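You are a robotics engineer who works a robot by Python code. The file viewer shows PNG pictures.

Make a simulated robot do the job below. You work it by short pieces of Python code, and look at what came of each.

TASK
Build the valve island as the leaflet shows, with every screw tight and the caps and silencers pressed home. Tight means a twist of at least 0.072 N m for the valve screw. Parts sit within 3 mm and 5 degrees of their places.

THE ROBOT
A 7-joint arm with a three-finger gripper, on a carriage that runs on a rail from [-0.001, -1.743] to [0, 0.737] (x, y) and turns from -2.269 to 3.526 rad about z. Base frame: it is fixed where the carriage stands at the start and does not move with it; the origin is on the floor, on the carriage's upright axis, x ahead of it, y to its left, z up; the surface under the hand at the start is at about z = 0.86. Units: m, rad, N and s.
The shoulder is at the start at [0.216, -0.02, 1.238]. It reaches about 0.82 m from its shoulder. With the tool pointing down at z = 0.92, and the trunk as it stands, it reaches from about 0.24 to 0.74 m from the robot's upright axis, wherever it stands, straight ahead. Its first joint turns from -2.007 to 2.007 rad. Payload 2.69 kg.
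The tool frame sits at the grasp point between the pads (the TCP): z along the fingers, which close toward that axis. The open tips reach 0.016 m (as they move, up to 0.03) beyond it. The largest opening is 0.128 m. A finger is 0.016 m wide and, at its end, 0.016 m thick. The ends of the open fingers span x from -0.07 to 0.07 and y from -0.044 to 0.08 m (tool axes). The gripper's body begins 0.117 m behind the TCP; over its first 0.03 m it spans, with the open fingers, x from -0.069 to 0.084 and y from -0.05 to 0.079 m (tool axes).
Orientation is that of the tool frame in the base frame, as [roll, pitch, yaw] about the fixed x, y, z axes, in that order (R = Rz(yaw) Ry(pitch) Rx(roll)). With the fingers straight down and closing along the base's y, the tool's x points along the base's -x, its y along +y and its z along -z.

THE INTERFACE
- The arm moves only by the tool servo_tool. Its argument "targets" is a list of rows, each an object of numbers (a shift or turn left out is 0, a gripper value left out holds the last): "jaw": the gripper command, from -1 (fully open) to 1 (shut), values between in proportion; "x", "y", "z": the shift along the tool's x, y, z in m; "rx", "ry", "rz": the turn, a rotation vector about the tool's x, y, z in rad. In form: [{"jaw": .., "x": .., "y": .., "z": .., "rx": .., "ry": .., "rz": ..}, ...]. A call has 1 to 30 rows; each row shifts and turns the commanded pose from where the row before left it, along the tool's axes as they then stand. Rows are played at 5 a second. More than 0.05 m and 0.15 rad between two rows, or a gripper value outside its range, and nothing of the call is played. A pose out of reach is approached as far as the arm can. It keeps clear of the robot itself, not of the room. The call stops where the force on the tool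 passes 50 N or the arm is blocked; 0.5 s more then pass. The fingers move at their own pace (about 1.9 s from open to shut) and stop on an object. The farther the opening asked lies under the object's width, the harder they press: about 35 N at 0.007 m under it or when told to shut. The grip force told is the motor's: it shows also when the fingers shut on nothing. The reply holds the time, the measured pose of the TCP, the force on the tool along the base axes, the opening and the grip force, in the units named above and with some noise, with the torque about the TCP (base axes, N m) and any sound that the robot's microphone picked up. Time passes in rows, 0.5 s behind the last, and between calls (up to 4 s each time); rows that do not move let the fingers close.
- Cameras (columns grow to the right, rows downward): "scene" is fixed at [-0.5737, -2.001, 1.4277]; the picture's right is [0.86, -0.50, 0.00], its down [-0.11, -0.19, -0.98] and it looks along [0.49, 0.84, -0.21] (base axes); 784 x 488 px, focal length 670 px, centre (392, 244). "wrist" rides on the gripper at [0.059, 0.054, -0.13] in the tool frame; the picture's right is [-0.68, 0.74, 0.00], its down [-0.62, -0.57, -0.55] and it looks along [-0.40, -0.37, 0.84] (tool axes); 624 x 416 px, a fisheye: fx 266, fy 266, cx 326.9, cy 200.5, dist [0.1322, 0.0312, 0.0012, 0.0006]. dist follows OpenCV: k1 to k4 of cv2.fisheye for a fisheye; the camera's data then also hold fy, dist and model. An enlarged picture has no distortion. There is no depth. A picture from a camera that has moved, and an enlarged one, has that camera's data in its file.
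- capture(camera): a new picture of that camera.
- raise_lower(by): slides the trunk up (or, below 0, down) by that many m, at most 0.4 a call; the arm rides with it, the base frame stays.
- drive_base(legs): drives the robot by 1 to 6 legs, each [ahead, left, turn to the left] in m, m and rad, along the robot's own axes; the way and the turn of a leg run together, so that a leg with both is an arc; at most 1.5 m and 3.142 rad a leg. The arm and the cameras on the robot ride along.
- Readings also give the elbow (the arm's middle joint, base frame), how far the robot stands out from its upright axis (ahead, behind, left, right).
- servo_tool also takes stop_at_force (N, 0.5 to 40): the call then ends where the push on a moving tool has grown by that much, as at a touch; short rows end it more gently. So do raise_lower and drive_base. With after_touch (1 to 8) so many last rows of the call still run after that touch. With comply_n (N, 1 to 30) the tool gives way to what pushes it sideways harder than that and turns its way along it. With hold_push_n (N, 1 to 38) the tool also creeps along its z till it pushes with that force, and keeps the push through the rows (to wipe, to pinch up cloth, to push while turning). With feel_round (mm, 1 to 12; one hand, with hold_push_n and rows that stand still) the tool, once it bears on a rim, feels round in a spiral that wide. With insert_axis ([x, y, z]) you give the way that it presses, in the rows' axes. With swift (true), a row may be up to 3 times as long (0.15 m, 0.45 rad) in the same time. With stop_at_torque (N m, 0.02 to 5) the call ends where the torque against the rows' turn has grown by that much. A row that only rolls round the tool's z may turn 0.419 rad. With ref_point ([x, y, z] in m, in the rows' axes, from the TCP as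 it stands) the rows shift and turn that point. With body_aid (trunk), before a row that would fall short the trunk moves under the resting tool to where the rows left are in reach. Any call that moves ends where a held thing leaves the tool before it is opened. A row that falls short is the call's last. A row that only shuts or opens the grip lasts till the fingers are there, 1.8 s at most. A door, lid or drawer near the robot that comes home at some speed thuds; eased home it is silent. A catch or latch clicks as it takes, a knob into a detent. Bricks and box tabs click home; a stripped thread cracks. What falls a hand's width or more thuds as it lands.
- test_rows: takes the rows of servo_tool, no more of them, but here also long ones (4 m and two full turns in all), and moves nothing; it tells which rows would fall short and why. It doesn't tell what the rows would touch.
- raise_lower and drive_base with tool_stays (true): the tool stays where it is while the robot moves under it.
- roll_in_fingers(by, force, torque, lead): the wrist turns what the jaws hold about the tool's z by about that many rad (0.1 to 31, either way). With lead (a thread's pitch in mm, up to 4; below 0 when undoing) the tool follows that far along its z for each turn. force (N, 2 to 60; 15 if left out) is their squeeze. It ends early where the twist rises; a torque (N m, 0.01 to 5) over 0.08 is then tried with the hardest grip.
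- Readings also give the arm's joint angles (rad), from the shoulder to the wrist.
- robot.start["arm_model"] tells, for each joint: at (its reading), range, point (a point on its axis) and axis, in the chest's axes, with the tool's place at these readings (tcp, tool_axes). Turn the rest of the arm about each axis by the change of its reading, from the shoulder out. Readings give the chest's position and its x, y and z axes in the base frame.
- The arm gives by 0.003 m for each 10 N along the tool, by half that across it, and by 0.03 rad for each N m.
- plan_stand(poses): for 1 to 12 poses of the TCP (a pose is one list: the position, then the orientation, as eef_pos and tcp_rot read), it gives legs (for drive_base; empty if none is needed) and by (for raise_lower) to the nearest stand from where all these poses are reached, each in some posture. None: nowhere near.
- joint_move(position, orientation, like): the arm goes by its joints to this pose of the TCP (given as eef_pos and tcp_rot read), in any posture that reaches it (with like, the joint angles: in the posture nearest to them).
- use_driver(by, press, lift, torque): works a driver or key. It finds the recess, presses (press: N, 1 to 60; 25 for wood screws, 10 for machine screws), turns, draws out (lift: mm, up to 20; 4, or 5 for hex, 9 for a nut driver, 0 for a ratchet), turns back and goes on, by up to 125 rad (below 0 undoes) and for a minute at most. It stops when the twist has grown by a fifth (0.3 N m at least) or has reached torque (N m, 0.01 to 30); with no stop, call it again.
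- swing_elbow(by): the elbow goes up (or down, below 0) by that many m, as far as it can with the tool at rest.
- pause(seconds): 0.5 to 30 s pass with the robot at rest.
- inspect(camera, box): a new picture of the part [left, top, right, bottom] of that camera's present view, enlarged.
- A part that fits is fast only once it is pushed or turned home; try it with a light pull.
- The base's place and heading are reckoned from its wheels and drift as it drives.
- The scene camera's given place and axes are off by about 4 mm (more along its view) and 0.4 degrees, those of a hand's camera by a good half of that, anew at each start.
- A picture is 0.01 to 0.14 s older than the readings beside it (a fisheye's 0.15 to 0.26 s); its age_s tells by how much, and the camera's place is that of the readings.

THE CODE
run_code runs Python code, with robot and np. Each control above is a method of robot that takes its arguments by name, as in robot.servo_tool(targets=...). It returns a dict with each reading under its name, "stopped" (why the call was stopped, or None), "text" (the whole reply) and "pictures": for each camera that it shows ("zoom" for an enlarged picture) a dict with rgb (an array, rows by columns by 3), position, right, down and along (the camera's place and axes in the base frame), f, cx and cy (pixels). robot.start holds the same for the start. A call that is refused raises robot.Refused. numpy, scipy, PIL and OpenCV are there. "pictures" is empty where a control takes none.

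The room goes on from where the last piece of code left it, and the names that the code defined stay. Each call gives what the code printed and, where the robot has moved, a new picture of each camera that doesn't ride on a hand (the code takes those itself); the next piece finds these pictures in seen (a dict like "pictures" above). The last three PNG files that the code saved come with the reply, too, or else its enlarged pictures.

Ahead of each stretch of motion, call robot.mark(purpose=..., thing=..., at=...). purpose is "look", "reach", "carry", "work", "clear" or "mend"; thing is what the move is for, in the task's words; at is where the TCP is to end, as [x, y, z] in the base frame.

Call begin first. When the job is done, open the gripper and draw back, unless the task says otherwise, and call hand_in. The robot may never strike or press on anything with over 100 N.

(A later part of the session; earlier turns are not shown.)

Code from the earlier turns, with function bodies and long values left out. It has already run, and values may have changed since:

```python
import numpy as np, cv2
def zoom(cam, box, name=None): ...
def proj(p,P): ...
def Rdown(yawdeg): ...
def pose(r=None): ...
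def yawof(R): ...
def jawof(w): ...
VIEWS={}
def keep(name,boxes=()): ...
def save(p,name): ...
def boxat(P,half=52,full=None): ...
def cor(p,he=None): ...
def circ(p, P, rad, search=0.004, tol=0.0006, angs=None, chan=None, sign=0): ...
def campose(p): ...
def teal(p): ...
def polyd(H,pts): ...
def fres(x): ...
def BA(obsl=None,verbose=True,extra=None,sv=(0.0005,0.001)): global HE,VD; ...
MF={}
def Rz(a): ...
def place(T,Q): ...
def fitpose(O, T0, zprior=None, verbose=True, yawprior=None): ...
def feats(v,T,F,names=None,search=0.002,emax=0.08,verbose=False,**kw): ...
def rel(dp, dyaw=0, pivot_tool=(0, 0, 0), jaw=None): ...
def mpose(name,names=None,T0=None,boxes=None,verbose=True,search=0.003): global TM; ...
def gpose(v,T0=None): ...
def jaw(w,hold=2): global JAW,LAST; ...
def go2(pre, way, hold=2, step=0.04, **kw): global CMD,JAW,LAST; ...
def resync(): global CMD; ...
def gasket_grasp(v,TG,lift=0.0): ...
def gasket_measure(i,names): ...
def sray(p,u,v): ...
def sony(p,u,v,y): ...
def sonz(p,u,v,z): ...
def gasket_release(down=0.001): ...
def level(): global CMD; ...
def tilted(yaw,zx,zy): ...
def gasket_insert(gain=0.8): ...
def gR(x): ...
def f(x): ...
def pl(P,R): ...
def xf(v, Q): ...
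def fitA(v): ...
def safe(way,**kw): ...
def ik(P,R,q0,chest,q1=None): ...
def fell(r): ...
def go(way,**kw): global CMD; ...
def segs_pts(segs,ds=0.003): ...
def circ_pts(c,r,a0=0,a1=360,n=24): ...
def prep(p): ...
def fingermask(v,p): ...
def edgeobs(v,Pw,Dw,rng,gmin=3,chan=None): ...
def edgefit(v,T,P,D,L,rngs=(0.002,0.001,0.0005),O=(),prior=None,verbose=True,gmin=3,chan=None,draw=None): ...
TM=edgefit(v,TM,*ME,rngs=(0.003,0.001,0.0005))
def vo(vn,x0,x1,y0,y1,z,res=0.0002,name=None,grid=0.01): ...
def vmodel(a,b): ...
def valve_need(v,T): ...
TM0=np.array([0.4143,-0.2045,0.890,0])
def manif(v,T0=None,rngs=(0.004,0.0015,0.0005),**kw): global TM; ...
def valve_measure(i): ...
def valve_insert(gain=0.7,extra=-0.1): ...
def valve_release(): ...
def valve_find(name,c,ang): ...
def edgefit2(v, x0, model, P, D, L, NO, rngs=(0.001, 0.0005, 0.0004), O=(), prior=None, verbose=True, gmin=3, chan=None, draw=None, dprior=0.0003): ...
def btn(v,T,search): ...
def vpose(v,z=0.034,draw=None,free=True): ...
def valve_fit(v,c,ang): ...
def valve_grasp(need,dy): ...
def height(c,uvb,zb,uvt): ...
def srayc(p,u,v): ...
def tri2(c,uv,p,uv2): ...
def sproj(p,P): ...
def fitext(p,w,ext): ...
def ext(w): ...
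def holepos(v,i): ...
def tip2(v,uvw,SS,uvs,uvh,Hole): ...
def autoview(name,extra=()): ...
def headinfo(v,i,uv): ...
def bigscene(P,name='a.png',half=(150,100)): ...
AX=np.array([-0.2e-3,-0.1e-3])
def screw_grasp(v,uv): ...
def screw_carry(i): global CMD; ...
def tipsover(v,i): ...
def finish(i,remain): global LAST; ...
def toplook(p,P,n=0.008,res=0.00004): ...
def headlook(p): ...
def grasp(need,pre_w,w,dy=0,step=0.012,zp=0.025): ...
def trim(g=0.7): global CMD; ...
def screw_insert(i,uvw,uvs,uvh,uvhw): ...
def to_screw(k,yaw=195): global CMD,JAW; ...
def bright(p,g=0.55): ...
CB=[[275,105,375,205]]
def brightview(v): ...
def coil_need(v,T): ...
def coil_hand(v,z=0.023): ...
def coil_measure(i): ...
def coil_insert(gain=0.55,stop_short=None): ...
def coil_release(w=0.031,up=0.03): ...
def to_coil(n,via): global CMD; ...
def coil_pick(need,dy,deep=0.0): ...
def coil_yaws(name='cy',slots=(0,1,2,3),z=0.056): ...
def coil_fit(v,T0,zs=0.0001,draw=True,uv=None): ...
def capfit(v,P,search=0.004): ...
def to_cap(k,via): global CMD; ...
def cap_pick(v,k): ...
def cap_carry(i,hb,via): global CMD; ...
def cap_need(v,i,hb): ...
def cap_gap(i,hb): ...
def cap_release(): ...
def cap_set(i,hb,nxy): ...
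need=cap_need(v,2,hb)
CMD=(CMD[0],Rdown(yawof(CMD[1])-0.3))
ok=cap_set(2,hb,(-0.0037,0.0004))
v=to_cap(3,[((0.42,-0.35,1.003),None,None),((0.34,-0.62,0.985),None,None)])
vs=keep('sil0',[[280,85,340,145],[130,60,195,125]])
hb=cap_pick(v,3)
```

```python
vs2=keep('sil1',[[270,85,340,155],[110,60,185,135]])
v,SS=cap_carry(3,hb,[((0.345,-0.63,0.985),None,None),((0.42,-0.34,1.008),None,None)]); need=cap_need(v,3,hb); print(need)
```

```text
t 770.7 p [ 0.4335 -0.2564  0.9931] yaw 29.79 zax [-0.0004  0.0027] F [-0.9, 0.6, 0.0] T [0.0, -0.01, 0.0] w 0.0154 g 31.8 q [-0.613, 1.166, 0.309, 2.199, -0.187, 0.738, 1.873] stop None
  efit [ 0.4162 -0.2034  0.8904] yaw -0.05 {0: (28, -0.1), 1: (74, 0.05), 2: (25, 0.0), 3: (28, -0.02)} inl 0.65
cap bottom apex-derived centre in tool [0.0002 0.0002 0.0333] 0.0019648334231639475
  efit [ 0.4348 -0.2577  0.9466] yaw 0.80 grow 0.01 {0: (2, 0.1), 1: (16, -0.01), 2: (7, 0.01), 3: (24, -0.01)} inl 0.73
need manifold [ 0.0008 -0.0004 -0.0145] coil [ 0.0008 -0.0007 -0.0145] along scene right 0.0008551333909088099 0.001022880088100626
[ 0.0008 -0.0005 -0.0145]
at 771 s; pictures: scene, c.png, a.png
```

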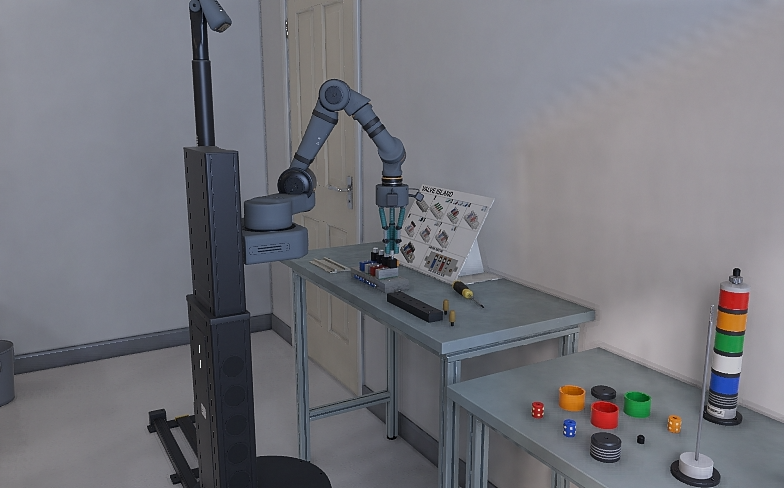

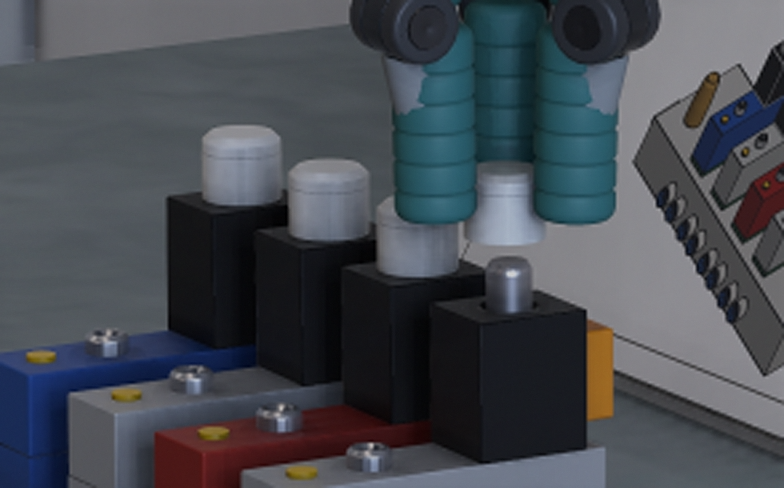

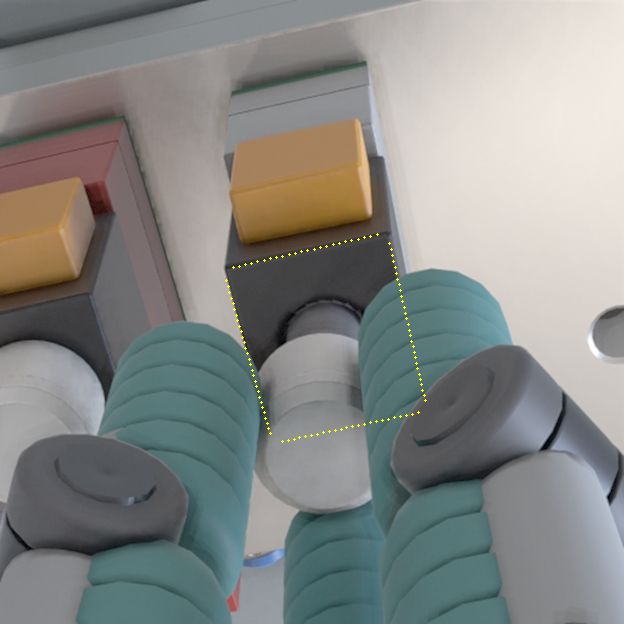

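```python
ok=cap_set(3,hb,(0.0007,-0.0005)); print(ok)
```

```text
t 773.7 p [ 0.4336 -0.2585  0.981 ] yaw 29.97 zax [0.0051 0.0071] F [1.4, 2.8, -0.5] T [0.06, -0.14, 0.01] w 0.0154 g 31.7 q [-0.616, 1.176, 0.347, 2.213, -0.161, 0.672, 1.878] stop stopped in row 12: the force on the tool changed by as much as was asked; the commanded pose now lies on the row's line, as far along as the tool got
  efit [ 0.4156 -0.2038  0.8901] yaw 0.00 {0: (30, -0.18), 1: (72, 0.04), 2: (22, 0.02), 3: (28, -0.01)} inl 0.65
gap 0.0006202363688330645
t 775.8 p [ 0.4334 -0.2587  0.981 ] yaw 29.79 zax [0.01   0.0027] F [2.0, 1.9, 1.1] T [0.06, -0.07, -0.02] w 0.0154 g 32.0 q [-0.616, 1.178, 0.346, 2.218, -0.155, 0.665, 1.874] stop stopped in row 8: the force on the tool changed by as much as was asked; the commanded pose now lies on the row's line, as far along as the tool got
t 776.6 p [ 0.4335 -0.2585  0.981 ] yaw 30.31 zax [0.0065 0.0008] F [1.8, 2.0, -1.9] T [0.07, -0.1, -0.05] w 0.0154 g 31.6 q [-0.62, 1.176, 0.346, 2.217, -0.166, 0.665, 1.881] stop None
pull [2.23, 2.55, -2.42]
  efit [ 0.4153 -0.2035  0.8902] yaw -0.02 {0: (33, -0.08), 1: (72, 0.05), 2: (21, 0.05), 3: (28, -0.01)} inl 0.66
cap bottom over coil (if no slip) 0.6
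True
at 777 s; pictures: scene, b.png, a.png
```

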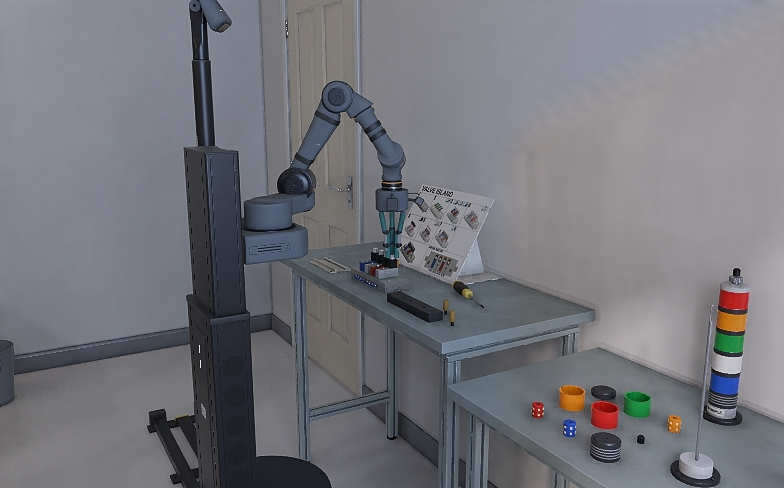

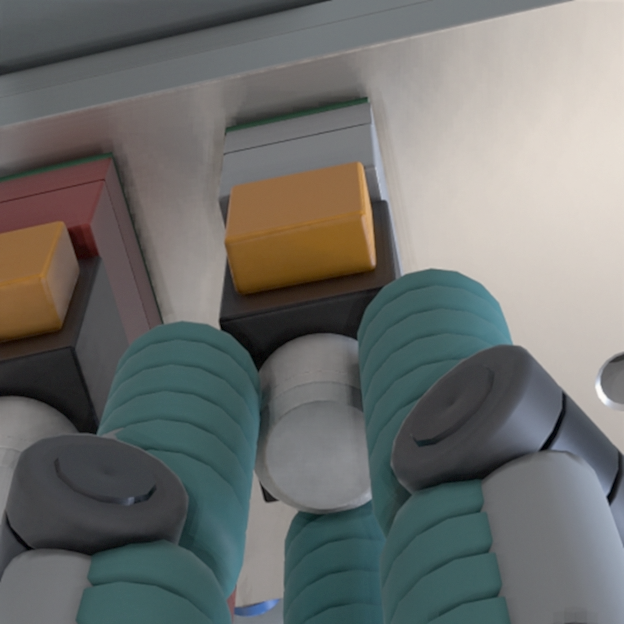

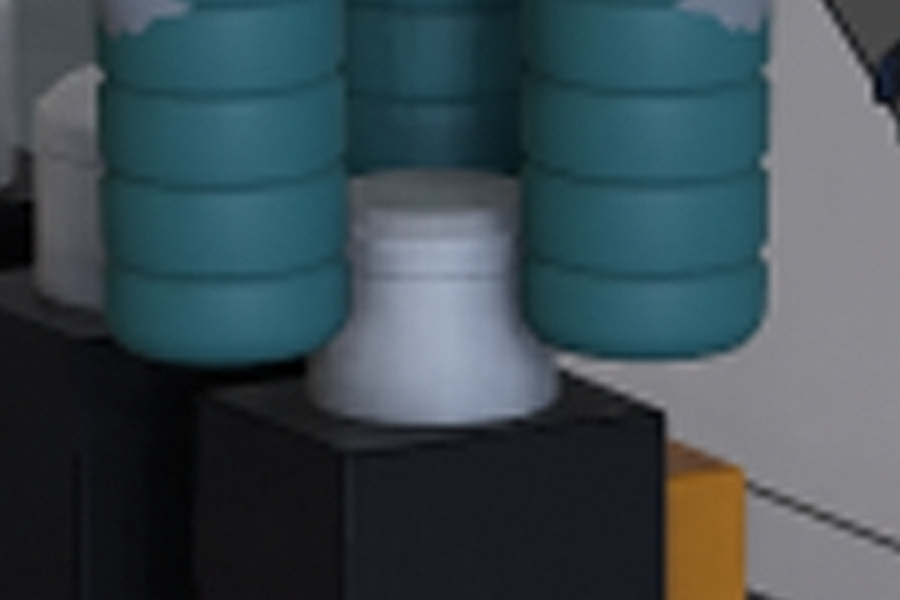

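```python
print(CMD[0],pose()[0])
r=go([],pre=[{'z':-0.0009}],hold=3); print('pull',r.get('mean force'),CMD[0])
v=cap_gap(3,hb)
```

```text
[ 0.4351 -0.2586  0.9828] [ 0.4335 -0.2585  0.981 ]
t 777.5 p [ 0.4335 -0.2585  0.981 ] yaw 30.31 zax [ 0.0048 -0.0002] F [2.1, 1.4, -4.2] T [0.11, -0.12, -0.03] w 0.0154 g 32.3 q [-0.62, 1.176, 0.346, 2.217, -0.166, 0.667, 1.881] stop None
pull [2.56, 1.73, -4.9] [ 0.4351 -0.2586  0.9837]
  efit [ 0.4154 -0.2036  0.8902] yaw 0.03 {0: (32, -0.22), 1: (72, 0.06), 2: (21, 0.0), 3: (28, -0.01)} inl 0.63
cap bottom over coil (if no slip) 0.7
at 778 s; pictures: scene, b.png, a.png
```

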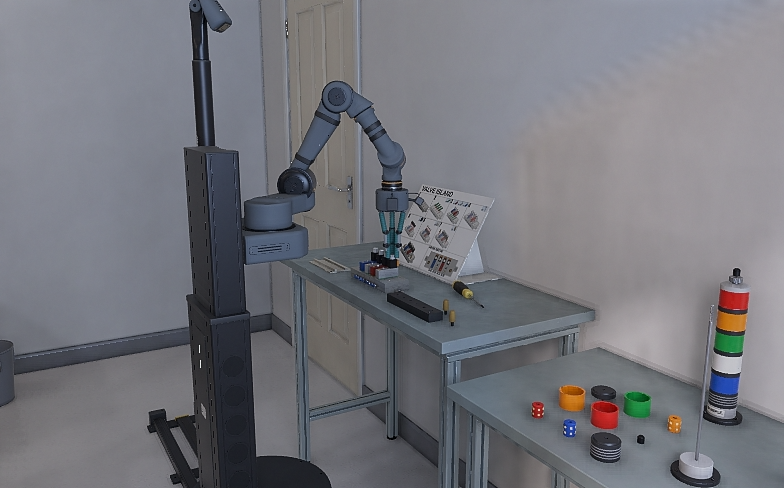

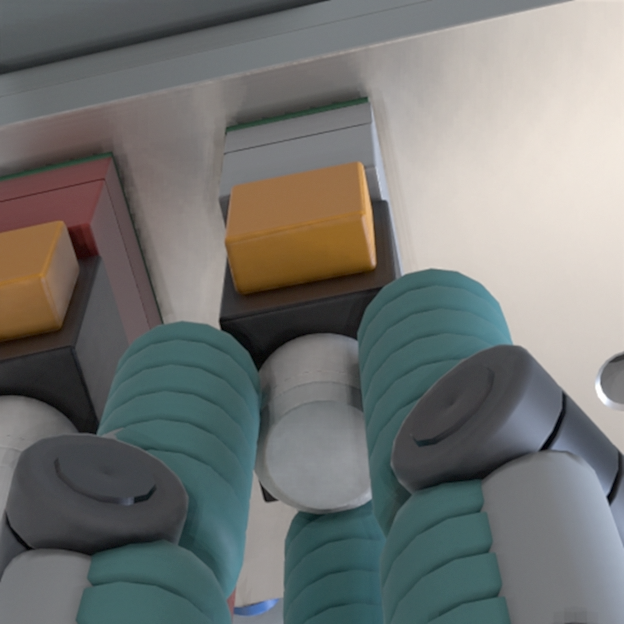

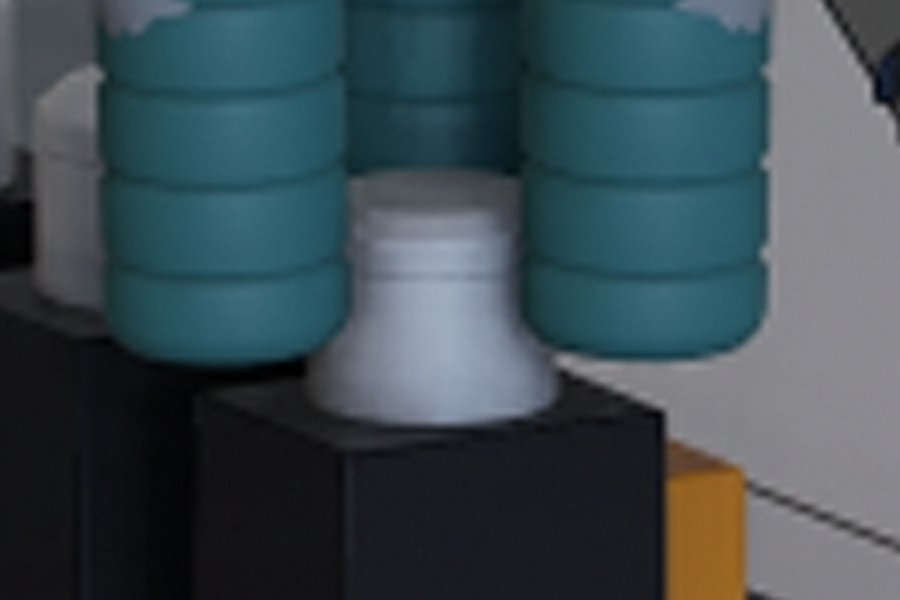

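```python
SZ=zoom('scene',[428,294,478,331],'a.png')
for n in ['sil0','sil1']:
    vv=VIEWS[n]; Pc,Rc=campose(vv['full']); print(n,Pc,pose(vv['r'])[0])
    for k,(x,y) in enumerate([(0.379,-0.664),(0.416,-0.578)]):
        c=cor(vv['z'][k])
        for z in (0.902,):
            C,rr,e=circ(c,(x,y,z),0.0047,search=0.007); print(' ',k,C,rr,e)
```

```text
sil0 [ 0.3391 -0.666   0.9167] [ 0.3381 -0.6649  0.915 ]
  0 [ 0.3785 -0.6646  0.902 ] 0.004749128922326424 0.08795338420527479
  1 [ 0.4176 -0.5782  0.902 ] 0.004972978730038949 0.04604767824108527
sil1 [ 0.3382 -0.6648  0.894 ] [ 0.3389 -0.6641  0.8933]
  0 [ 0.3769 -0.6643  0.902 ] 0.00471806238551859 0.06823864034653185
  1 [ 0.4161 -0.5781  0.902 ] 0.00497160248531831 0.032668743360145164
at 778 s; pictures: a.png
```

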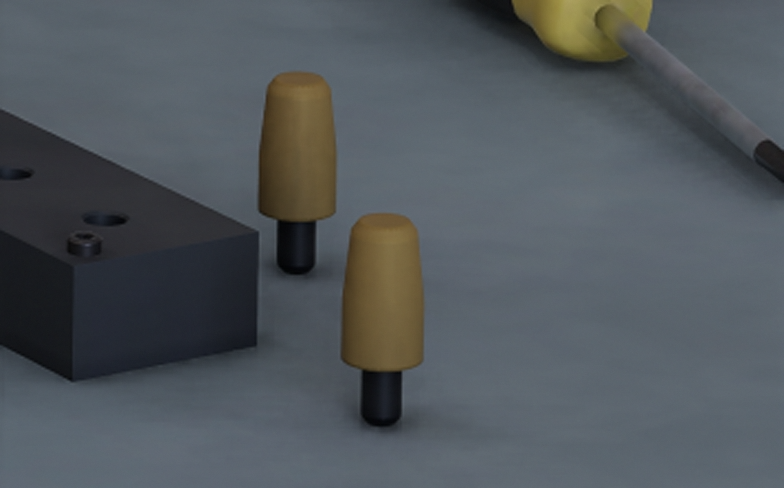

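```python
def rings(p,P,prof,name,sc=4,half=(75,125),pj=proj,ax=(0,0,1),shift=(0,0)):
    ax=np.array(ax,float); a=np.radians(np.arange(0,360,10)); e1=np.cross([0,1,0],ax); e1/=np.linalg.norm(e1); e2=np.cross(ax,e1)
    c=(pj(p,np.array(P)+ax*np.mean([q[1] for q in prof]))+shift).astype(int); x0,y0=max(c[0]-half[0],0),max(c[1]-half[1],0)
    im=cv2.resize(bright(p,0.7)[y0:c[1]+half[1],x0:c[0]+half[0]],None,fx=sc,fy=sc,interpolation=cv2.INTER_CUBIC)
    for r_,h in prof:
        for t in a:
            u=(pj(p,np.array(P)+ax*h+r_*(np.cos(t)*e1+np.sin(t)*e2))+shift-[x0,y0]+0.5)*sc-0.5; cv2.circle(im,(int(round(u[0])),int(round(u[1]))),1,(0,255,0),-1)
    save(im,name)
P2=np.array([0.3769,-0.6643,0.860]); print(sproj(SZ,P2),sproj(SZ,P2+[0,0,0.04]))
sh=np.array([380.5,421])-sproj(SZ,P2)
SP=[(0.003,0),(0.004,0.001),(0.008,0.012),(0.008,0.026),(0.0064,0.038),(0.0048,0.040)]
rings(SZ,P2,SP,'a.png',pj=sproj,shift=sh)
```

```text
[389.9845 424.6867] [393.8073 227.8081]
at 778 s; pictures: a.png
```

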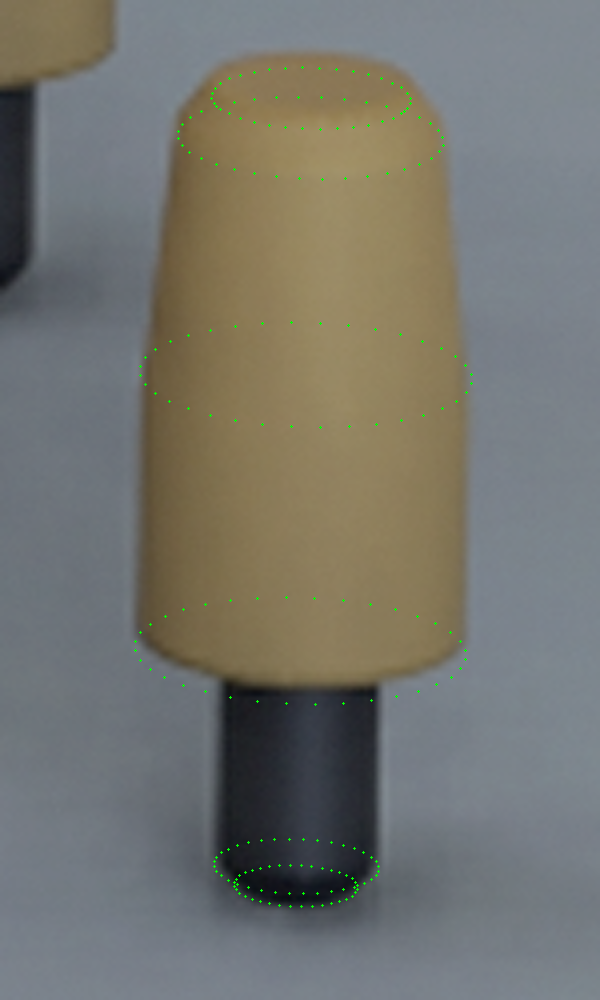

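```python
SP=[(0.0028,0),(0.004,0.0014),(0.008,0.013),(0.008,0.026),(0.0064,0.039),(0.0048,0.041)]
SIL=[(0.4150,-0.5775),(0.3760,-0.6635)]
def to_sil(k,via,yaw):
    global CMD
    x,y=SIL[k]; CMD=(pose()[0],CMD[1]); trim(0.5)
    robot.mark(purpose='reach',thing='silencer',at=[x,y,0.906])
    r=safe(via+[((x,y,0.975),Rdown(yaw),jawof(0.028)),((x,y,0.937),None,None)],hold=2)
    v=keep('sil',CB); save(v['z'][0],'a.png'); return v
r=cap_release()
v=to_sil(0,[((0.43,-0.33,1.005),Rdown(45),None),((0.416,-0.54,0.99),Rdown(92),None)],100)
Pc,Rc=campose(v['full']); zo=(Pc[2]-pose()[0][2])*0.6; c=cor(v['z'][0])
C,rr,e=circ(c,(*SIL[0],0.901+zo),0.0047,search=0.005); print(C,rr,e,Pc,pose()[0])
rings(c,C-[0,0,0.041],SP,'b.png',sc=2,half=(150,200))
SZ=zoom('scene',[425,285,471,322],'c.png')
```

```text
t 778.8 p [ 0.4329 -0.2588  1.0003] yaw 30.31 zax [ 0.0048 -0.0002] F [0.2, -0.2, 0.0] T [0.02, 0.01, 0.03] w 0.0226 g 0.0 q [-0.604, 1.159, 0.284, 2.196, -0.195, 0.764, 1.857] stop None
t 782.0 p [ 0.4134 -0.5767  0.9386] yaw 100.38 zax [ 0.0008 -0.0009] F [0.1, -0.1, 0.2] T [-0.01, 0.02, -0.04] w 0.0279 g 0.1 q [0.195, 0.853, 0.738, 1.663, -0.227, 0.862, 0.119] stop None
[ 0.4161 -0.5778  0.9011] 0.004950797680798504 0.09774845866583007 [ 0.415  -0.5767  0.9388] [ 0.4134 -0.5767  0.9386]
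at 782 s; pictures: scene, a.png, b.png, c.png
```

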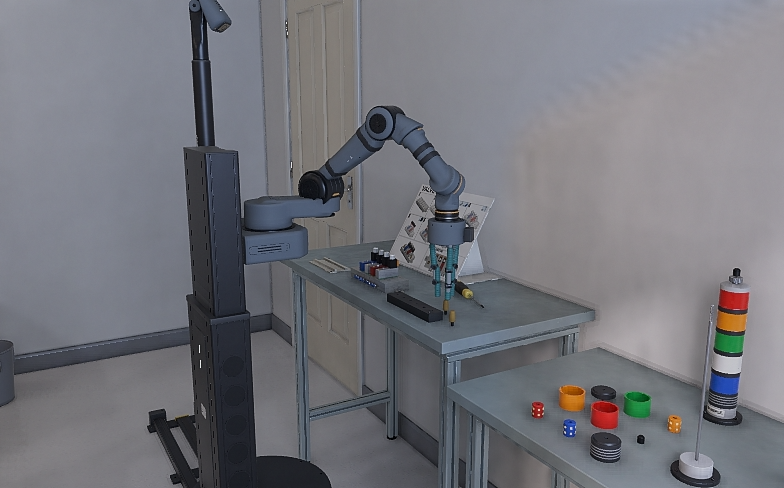

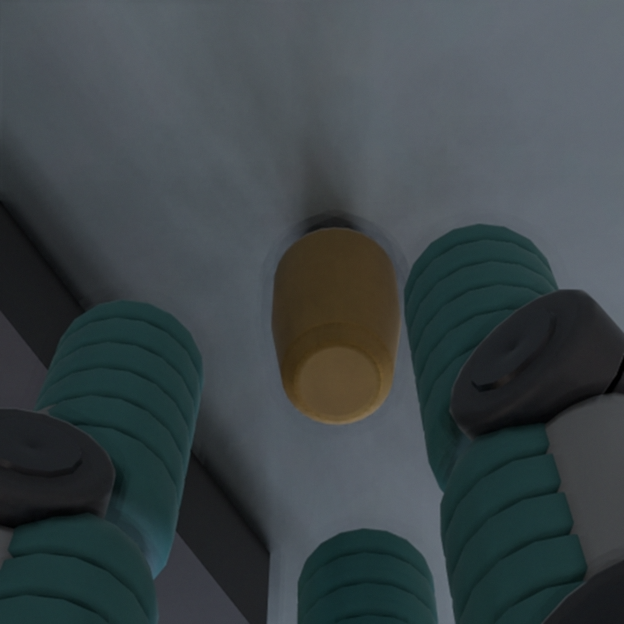

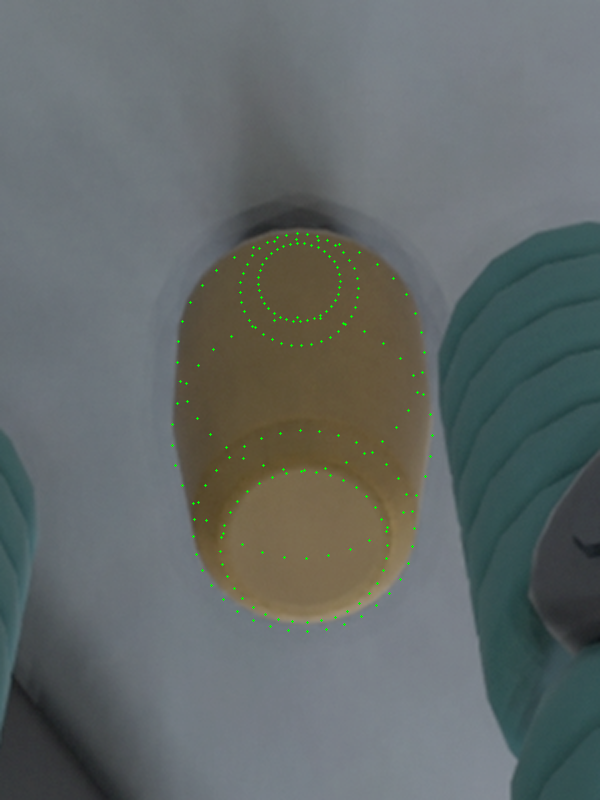

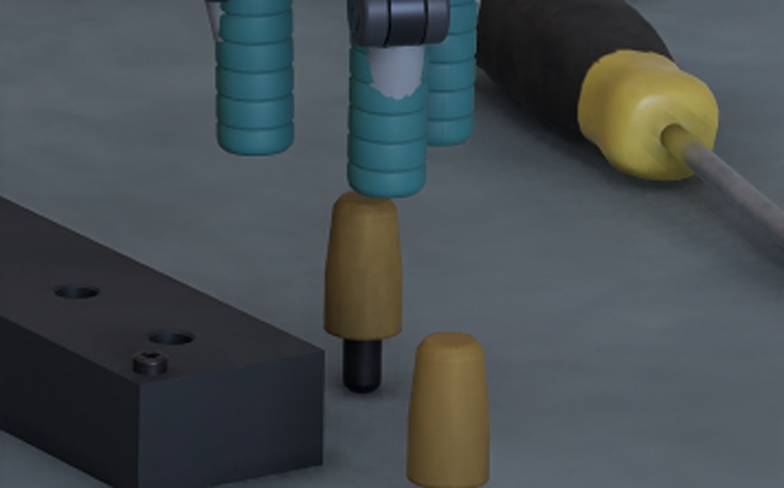

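```python
SP=[(0.0028,0),(0.004,0.0014),(0.008,0.013),(0.008,0.026),(0.0064,0.0385),(0.005,0.041)]
def sil_pick(v,C):
    Pc,Rc=campose(v['full'])
    need=C+[0,0,-0.0235]-(Pc+Rc@np.r_[AX,0.028]); print('need',need); trim(0.5)
    t1=rel((need[0],need[1],-0.008),0); t2=rel(need,0,jaw=jawof(0.023))
    r=go([t1,t2],step=0.012,post=[{},{'jaw':jawof(0.006)},{},{}]); assert 0.014<r['gripper_width']<0.017
    v=keep('silh',CB); Pc,Rc=campose(v['full']); c=cor(v['z'][0]); hb=pose()[0][2]-0.860
    T,rr,e=circ(c,Pc+Rc@np.r_[AX,hb-0.041],0.005,search=0.002); print('top in tool',Rc.T@(T-Pc),rr,e,'hb',hb,Pc[2]-0.86)
    rings(c,Pc+Rc@np.r_[AX,hb],SP,'b.png',sc=2,half=(150,200),ax=-Rc[:,2]); return v,hb
v,hb=sil_pick(v,C); SZ=zoom('scene',[425,285,471,322],'c.png')
```

```text
need [ 0.0012 -0.0008 -0.0332]
t 784.7 p [ 0.4169 -0.5783  0.9052] yaw 100.27 zax [-0.0017  0.0007] F [-0.2, -0.3, 0.1] T [0.01, -0.01, 0.02] w 0.016 g 31.3 q [0.188, 0.857, 0.826, 1.651, -0.202, 0.777, 0.145] stop None
top in tool [-0.0006  0.0001  0.0042] 0.004845432333580484 0.14745088560760022 hb 0.04520000000000002 0.0447582972660151
at 785 s; pictures: scene, b.png, c.png
```

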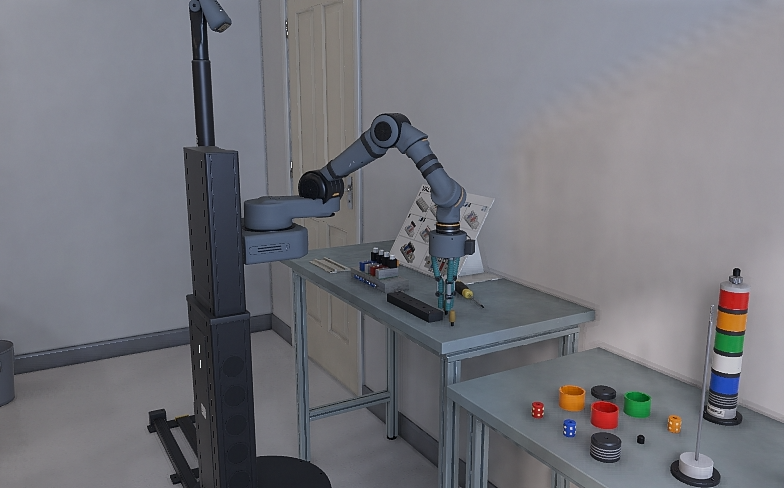

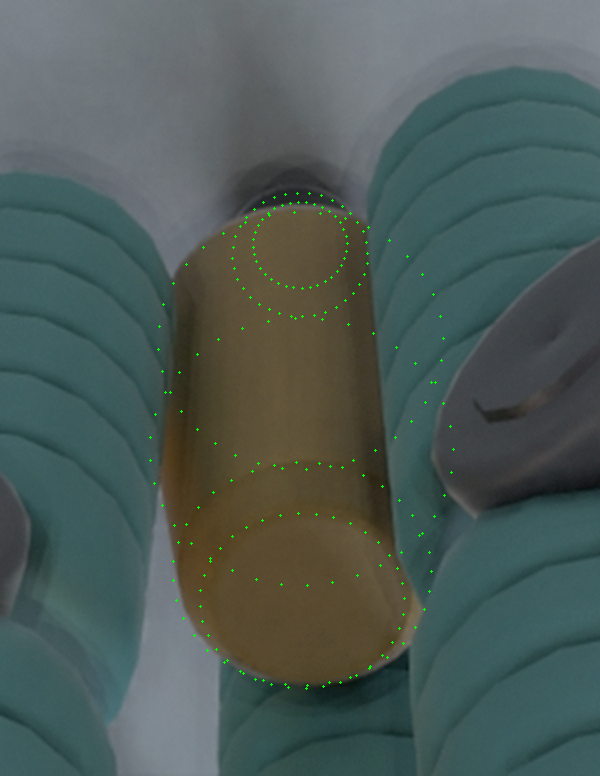

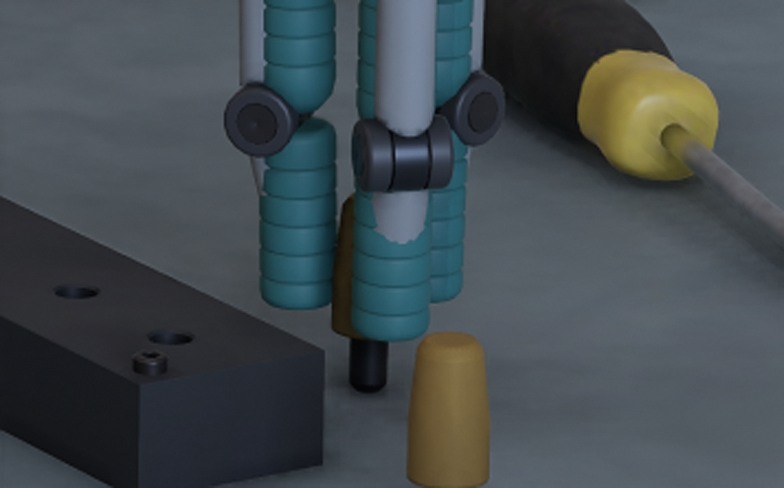

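```python
HOLE=[(-0.015,0.094,0),(-0.015,-0.094,0)]
print(MF['silL'],MF['silR'])
def sil_view(k):
    v=keep('ps',CB+[boxat(place(TM0,(x,y,z)),h) for x,y,z,h in [(0,0.085,0,70),(0,-0.085,0,70),(-0.03,0,0,70)]]); manif(v); return v
def sil_carry(k,hb,via,yaw):
    global CMD
    tg=place(np.r_[TM0[:3],0],HOLE[k])[:2]; CMD=(pose()[0],CMD[1]); p0=CMD[0]
    robot.mark(purpose='carry',thing='silencer',at=[*tg,0.877+hb])
    r=safe([(p0+[0,0,0.04],None,None)]+via+[((*tg,0.985),Rdown(yaw),None),((*tg,0.8955+hb),None,None)],hold=2)
    v=sil_view(k); save(bright(v['z'][0],0.8),'a.png'); save(v['full'],'b.png'); return v
v=sil_carry(0,hb,[((0.41,-0.52,0.99),Rdown(108),None),((0.392,-0.30,1.005),Rdown(150),None),((0.394,-0.14,1.003),Rdown(184),None)],190)
SS=zoom('scene',[345,248,391,278],'c.png')
```

```text
((-0.015, 0.094, 0), 0.005) ((-0.015, -0.094, 0), 0.005)
t 788.8 p [ 0.3985 -0.1094  0.9398] yaw 189.77 zax [-0.0004  0.0026] F [0.6, 0.3, 0.4] T [0.03, 0.03, 0.01] w 0.0153 g 30.0 q [-1.04, 1.227, 0.426, 2.361, -0.094, 0.41, -0.471] stop None
  efit [ 0.4153 -0.2041  0.8897] yaw -0.12 {0: (76, -0.0), 1: (5, 0.41), 2: (24, -0.0), 3: (25, 0.0)} inl 0.92
at 789 s; pictures: scene, a.png, b.png, c.png
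```

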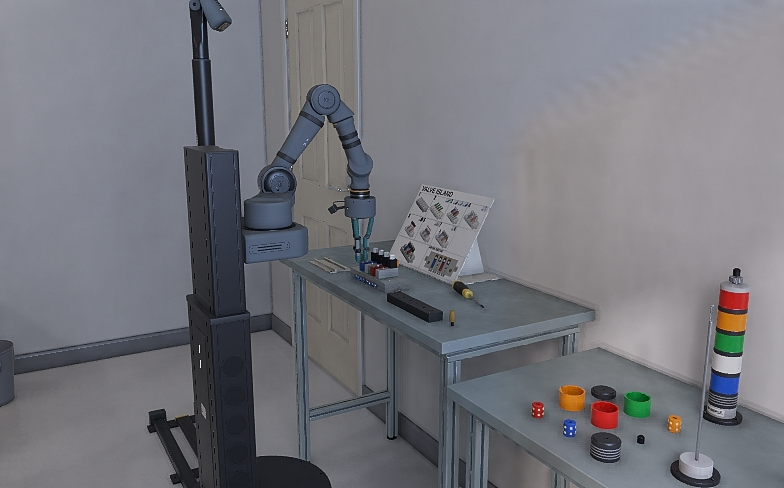

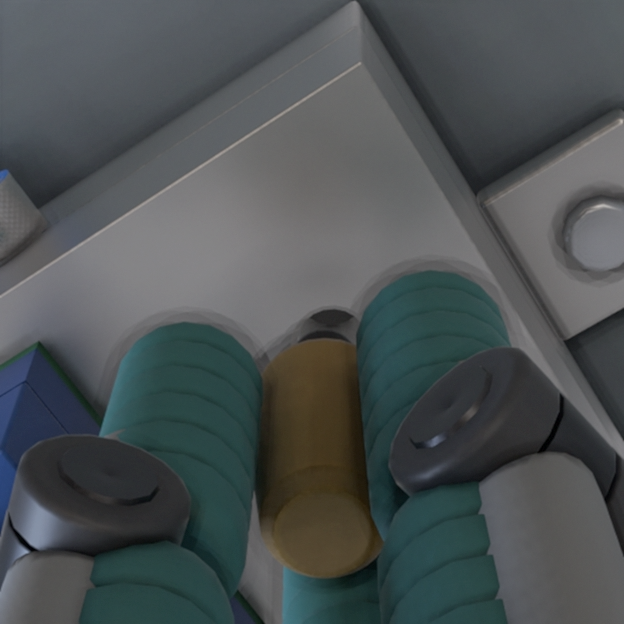

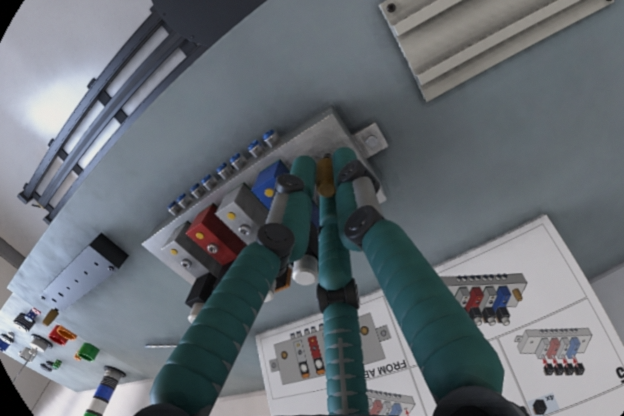

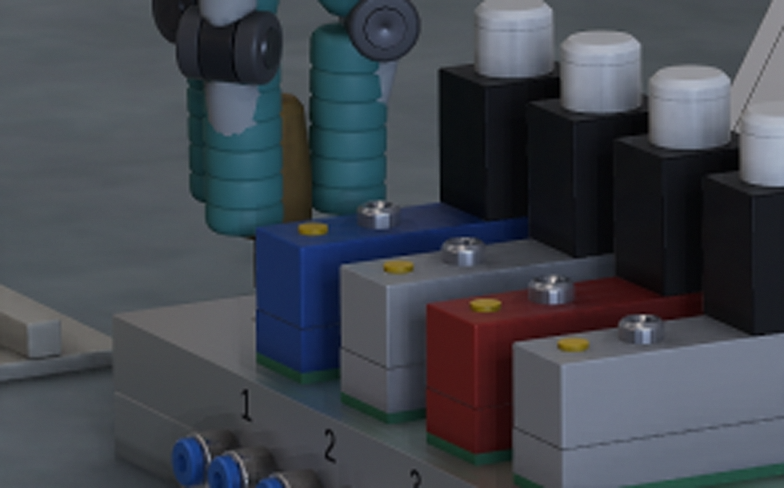

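```python
def sil_need(v,k,hb,name='a.png',tipoff=(0,0)):
    Pc,Rc=campose(v['full']); c=cor(v['z'][0]); tip=Pc+Rc@np.r_[np.array(AX)+tipoff,hb]; H=place(TM,HOLE[k])
    print('tip',tip,'hole',H,'need',H-tip)
    u0=proj(c,tip).astype(int); x0,y0=u0[0]-70,u0[1]-70; sc=6
    im=cv2.resize(bright(c,0.6)[y0:y0+120,x0:x0+140],None,fx=sc,fy=sc,interpolation=cv2.INTER_CUBIC); raw=im.copy()
    for P,r_,col in [(H,0.005,(255,0,0)),(H-[0,0,0.001],0.004,(255,0,255)),(tip-Rc[:,2]*0.0014,0.004,(0,255,0)),(tip-Rc[:,2]*0.013,0.008,(255,255,0))]:
        for t in np.radians(np.arange(0,360,8)):
            u=(proj(c,P+r_*np.array([np.cos(t),np.sin(t),0]))-[x0,y0]+0.5)*sc-0.5; cv2.circle(im,(int(round(u[0])),int(round(u[1]))),1,col,-1)
    save(im,name); save(raw,'b.png'); return H-tip
need=sil_need(v,0,hb)
```

```text
tip [ 0.3993 -0.1105  0.8956] hole [ 0.4005 -0.1101  0.8899] need [ 0.0013  0.0004 -0.0058]
at 789 s; pictures: a.png, b.png
```

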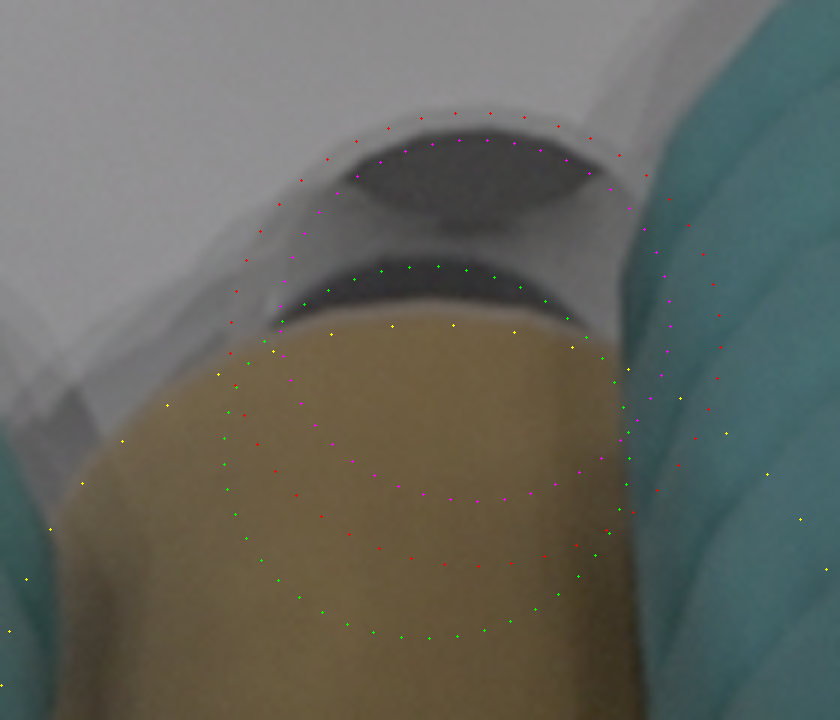

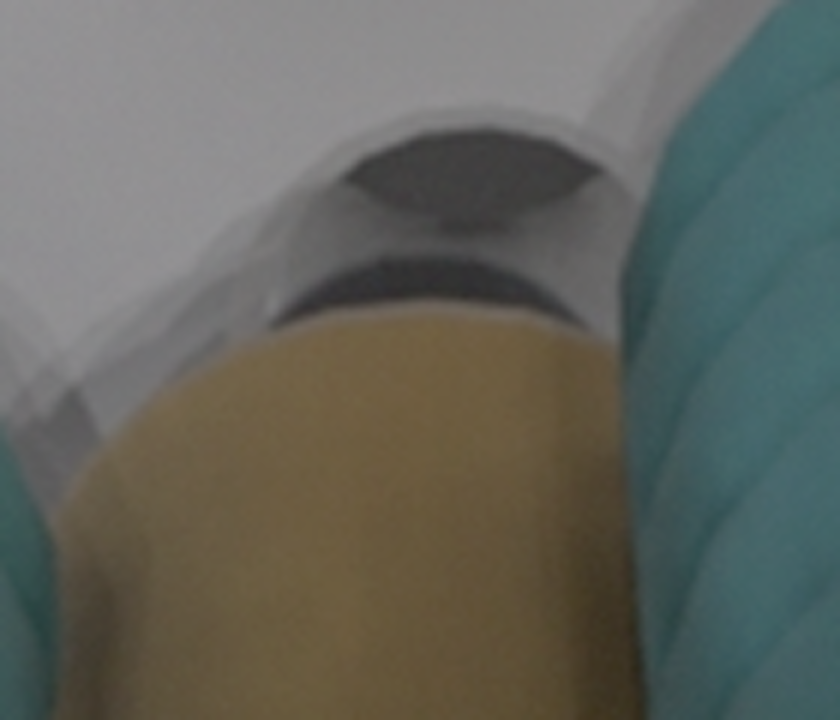

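```python
def sil_gap(k,hb):
    v=sil_view(k); Pc,Rc=campose(v['full']); tip=Pc+Rc@np.r_[AX,hb]; print('body over manifold (if no slip) %.1f mm'%((tip[2]+0.013-TM[2])*1e3),'hole-tip',place(TM,HOLE[k])-tip)
    c=cor(v['z'][0]); rings(c,tip,SP,'a.png',sc=2,half=(150,200),ax=-Rc[:,2]); return tip[2]+0.013-TM[2]
def sil_in(k,hb,need):
    t1=rel((need[0],need[1],min(need[2]+0.003,-0.0005)),0)
    r=go([t1,(t1[0]+[0,0,-0.0205],None,None)],step=0.0015,ease=False,stop_at_force=6)
    print(r.get('sound'),r['text'][-300:]); return sil_gap(k,hb)
gap=sil_in(0,hb,need); SS=zoom('scene',[345,248,391,278],'c.png')
```

```text
t 792.3 p [ 0.4001 -0.1091  0.9221] yaw 189.66 zax [-0.0014  0.0024] F [-1.4, -0.6, 0.8] T [-0.05, 0.01, -0.03] w 0.0153 g 29.9 q [-1.049, 1.234, 0.497, 2.361, -0.073, 0.33, -0.449] stop stopped in row 15: the force on the tool changed by as much as was asked; the commanded pose now lies on the row's line, as far along as the tool got
None 4, 1.756]
chest position: [0.0009, -0.1972, 1.1818]
chest axes: [[1.0, 0.0, 0.0001], [0.0, 1.0, 0.0], [-0.0001, 0.0, 1.0]]
heard: snap
stops so far: 1
stopped in row 15: the force on the tool changed by as much as was asked; the commanded pose now lies on the row's line, as far along as the tool got
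  efit [ 0.416  -0.203   0.8894] yaw -0.06 {0: (76, 0.0), 1: (7, -0.13), 2: (21, -0.0), 3: (25, 0.0)} inl 0.89
body over manifold (if no slip) 0.2 mm hole-tip [-0.0003  0.0002  0.0128]
at 792 s; pictures: scene, a.png, c.png
```

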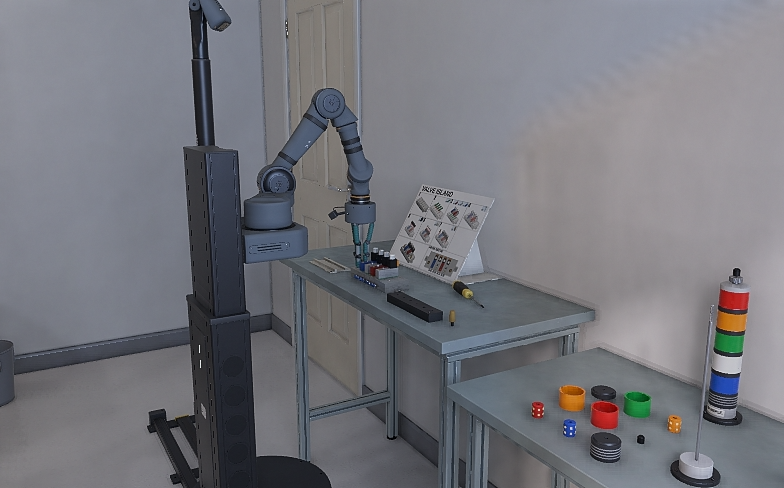

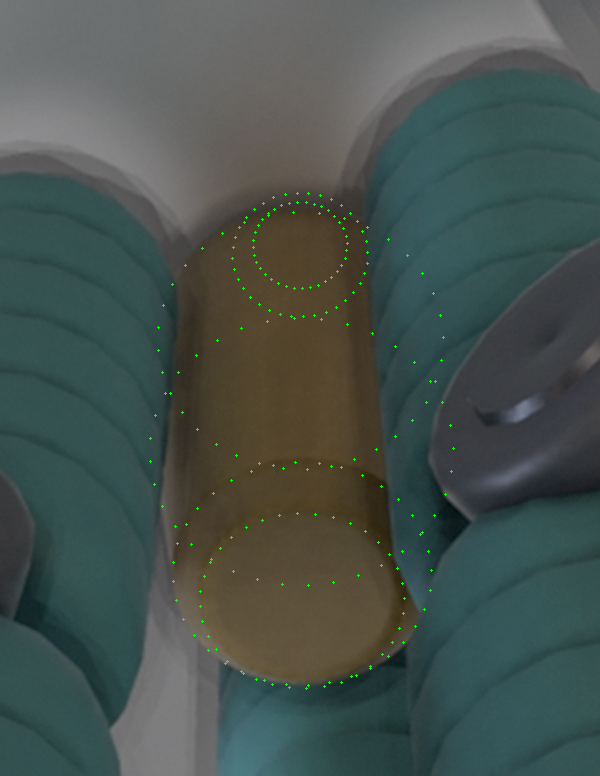

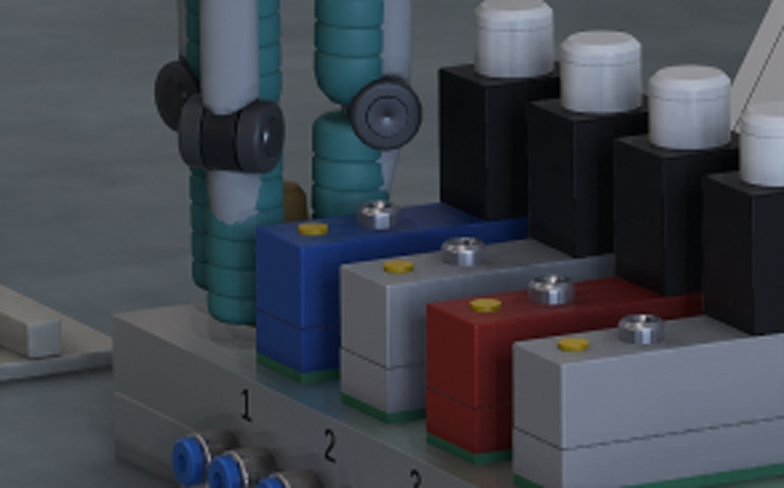

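```python
def sil_press(k,hb):
    robot.mark(purpose='work',thing='silencer',at=list(pose()[0]))
    r=go([(CMD[0]+[0,0,-0.008],None,None)],step=0.001,ease=False,stop_at_force=15); print('heard',r.get('heard'))
    r=go([],pre=[{'z':-0.0012},{'z':-0.0012}],hold=2); print('pull',r.get('mean force'),'heard',r.get('heard'))
    sil_gap(k,hb); return r['mean force'][2]<-3
ok=sil_press(0,hb); print(ok)
```

```text
t 794.1 p [ 0.4001 -0.1091  0.9221] yaw 189.60 zax [-0.0021  0.0063] F [-2.0, 1.6, 1.1] T [0.04, 0.04, -0.09] w 0.0153 g 30.2 q [-1.045, 1.232, 0.497, 2.36, -0.07, 0.332, -0.454] stop stopped in row 6: the force on the tool changed by as much as was asked; the commanded pose now lies on the row's line, as far along as the tool got
heard None
t 794.9 p [ 0.4001 -0.1091  0.9221] yaw 189.60 zax [-0.0021  0.0063] F [-2.3, 1.5, -5.8] T [0.03, 0.04, -0.05] w 0.0153 g 30.0 q [-1.044, 1.232, 0.496, 2.361, -0.07, 0.332, -0.454] stop None
pull [-2.83, 0.82, -5.97] heard None
  efit [ 0.416  -0.203   0.8895] yaw -0.07 {0: (76, 0.0), 1: (6, -0.08), 2: (20, 0.0), 3: (25, 0.01)} inl 0.91
body over manifold (if no slip) 0.2 mm hole-tip [-0.0003  0.0001  0.0128]
True
at 795 s; pictures: scene, a.png
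```

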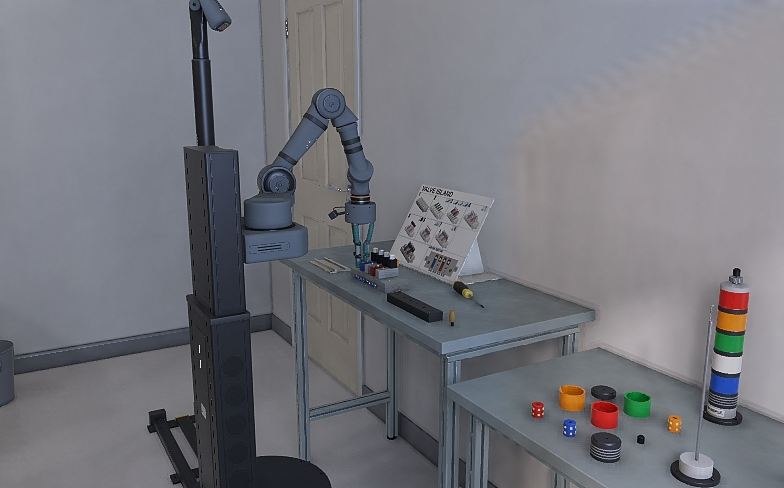

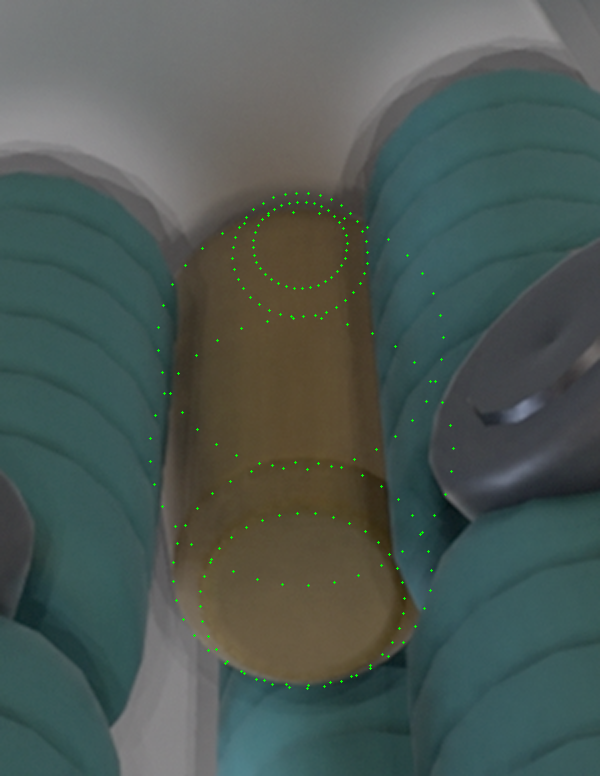

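```python
def sil_release(z=0.985):
    p0=CMD[0].copy(); robot.mark(purpose='clear',thing='silencer',at=[p0[0],p0[1],z])
    return go([((p0[0],p0[1],z),None,None)],pre=[{'jaw':jawof(0.024),'z':0.0015},{},{'z':-0.002}],hold=0)
r=sil_release()
v=to_sil(1,[((0.393,-0.16,1.005),Rdown(192),None),((0.388,-0.33,1.005),Rdown(199),None),((0.377,-0.62,0.99),Rdown(209),None)],210)
Pc,Rc=campose(v['full']); zo=(Pc[2]-pose()[0][2])*0.6; c=cor(v['z'][0])
C,rr,e=circ(c,(*SIL[1],0.901+zo),0.005,search=0.005); print(C,rr,e,Pc,pose()[0])
rings(c,C-[0,0,0.041],SP,'b.png',sc=2,half=(150,200))
SZ=zoom('scene',[429,295,475,328],'c.png')
```

```text
t 796.8 p [ 0.4008 -0.1103  0.9845] yaw 189.72 zax [-0.0027  0.0042] F [-0.4, 0.7, -1.1] T [0.0, 0.02, -0.01] w 0.0243 g 0.2 q [-0.993, 1.169, 0.274, 2.335, -0.152, 0.621, -0.511] stop None
t 800.9 p [ 0.3746 -0.6639  0.938 ] yaw 210.11 zax [ 0.0004 -0.0027] F [0.3, -0.1, -0.5] T [-0.01, -0.03, 0.0] w 0.0273 g 0.0 q [0.316, 0.874, 0.885, 1.356, -0.283, 1.052, -1.998] stop None
[ 0.3784 -0.6627  0.902 ] 0.005121108900759564 0.1633884278195159 [ 0.3773 -0.663   0.9397] [ 0.3746 -0.6639  0.938 ]
at 801 s; pictures: scene, a.png, b.png, c.png
```

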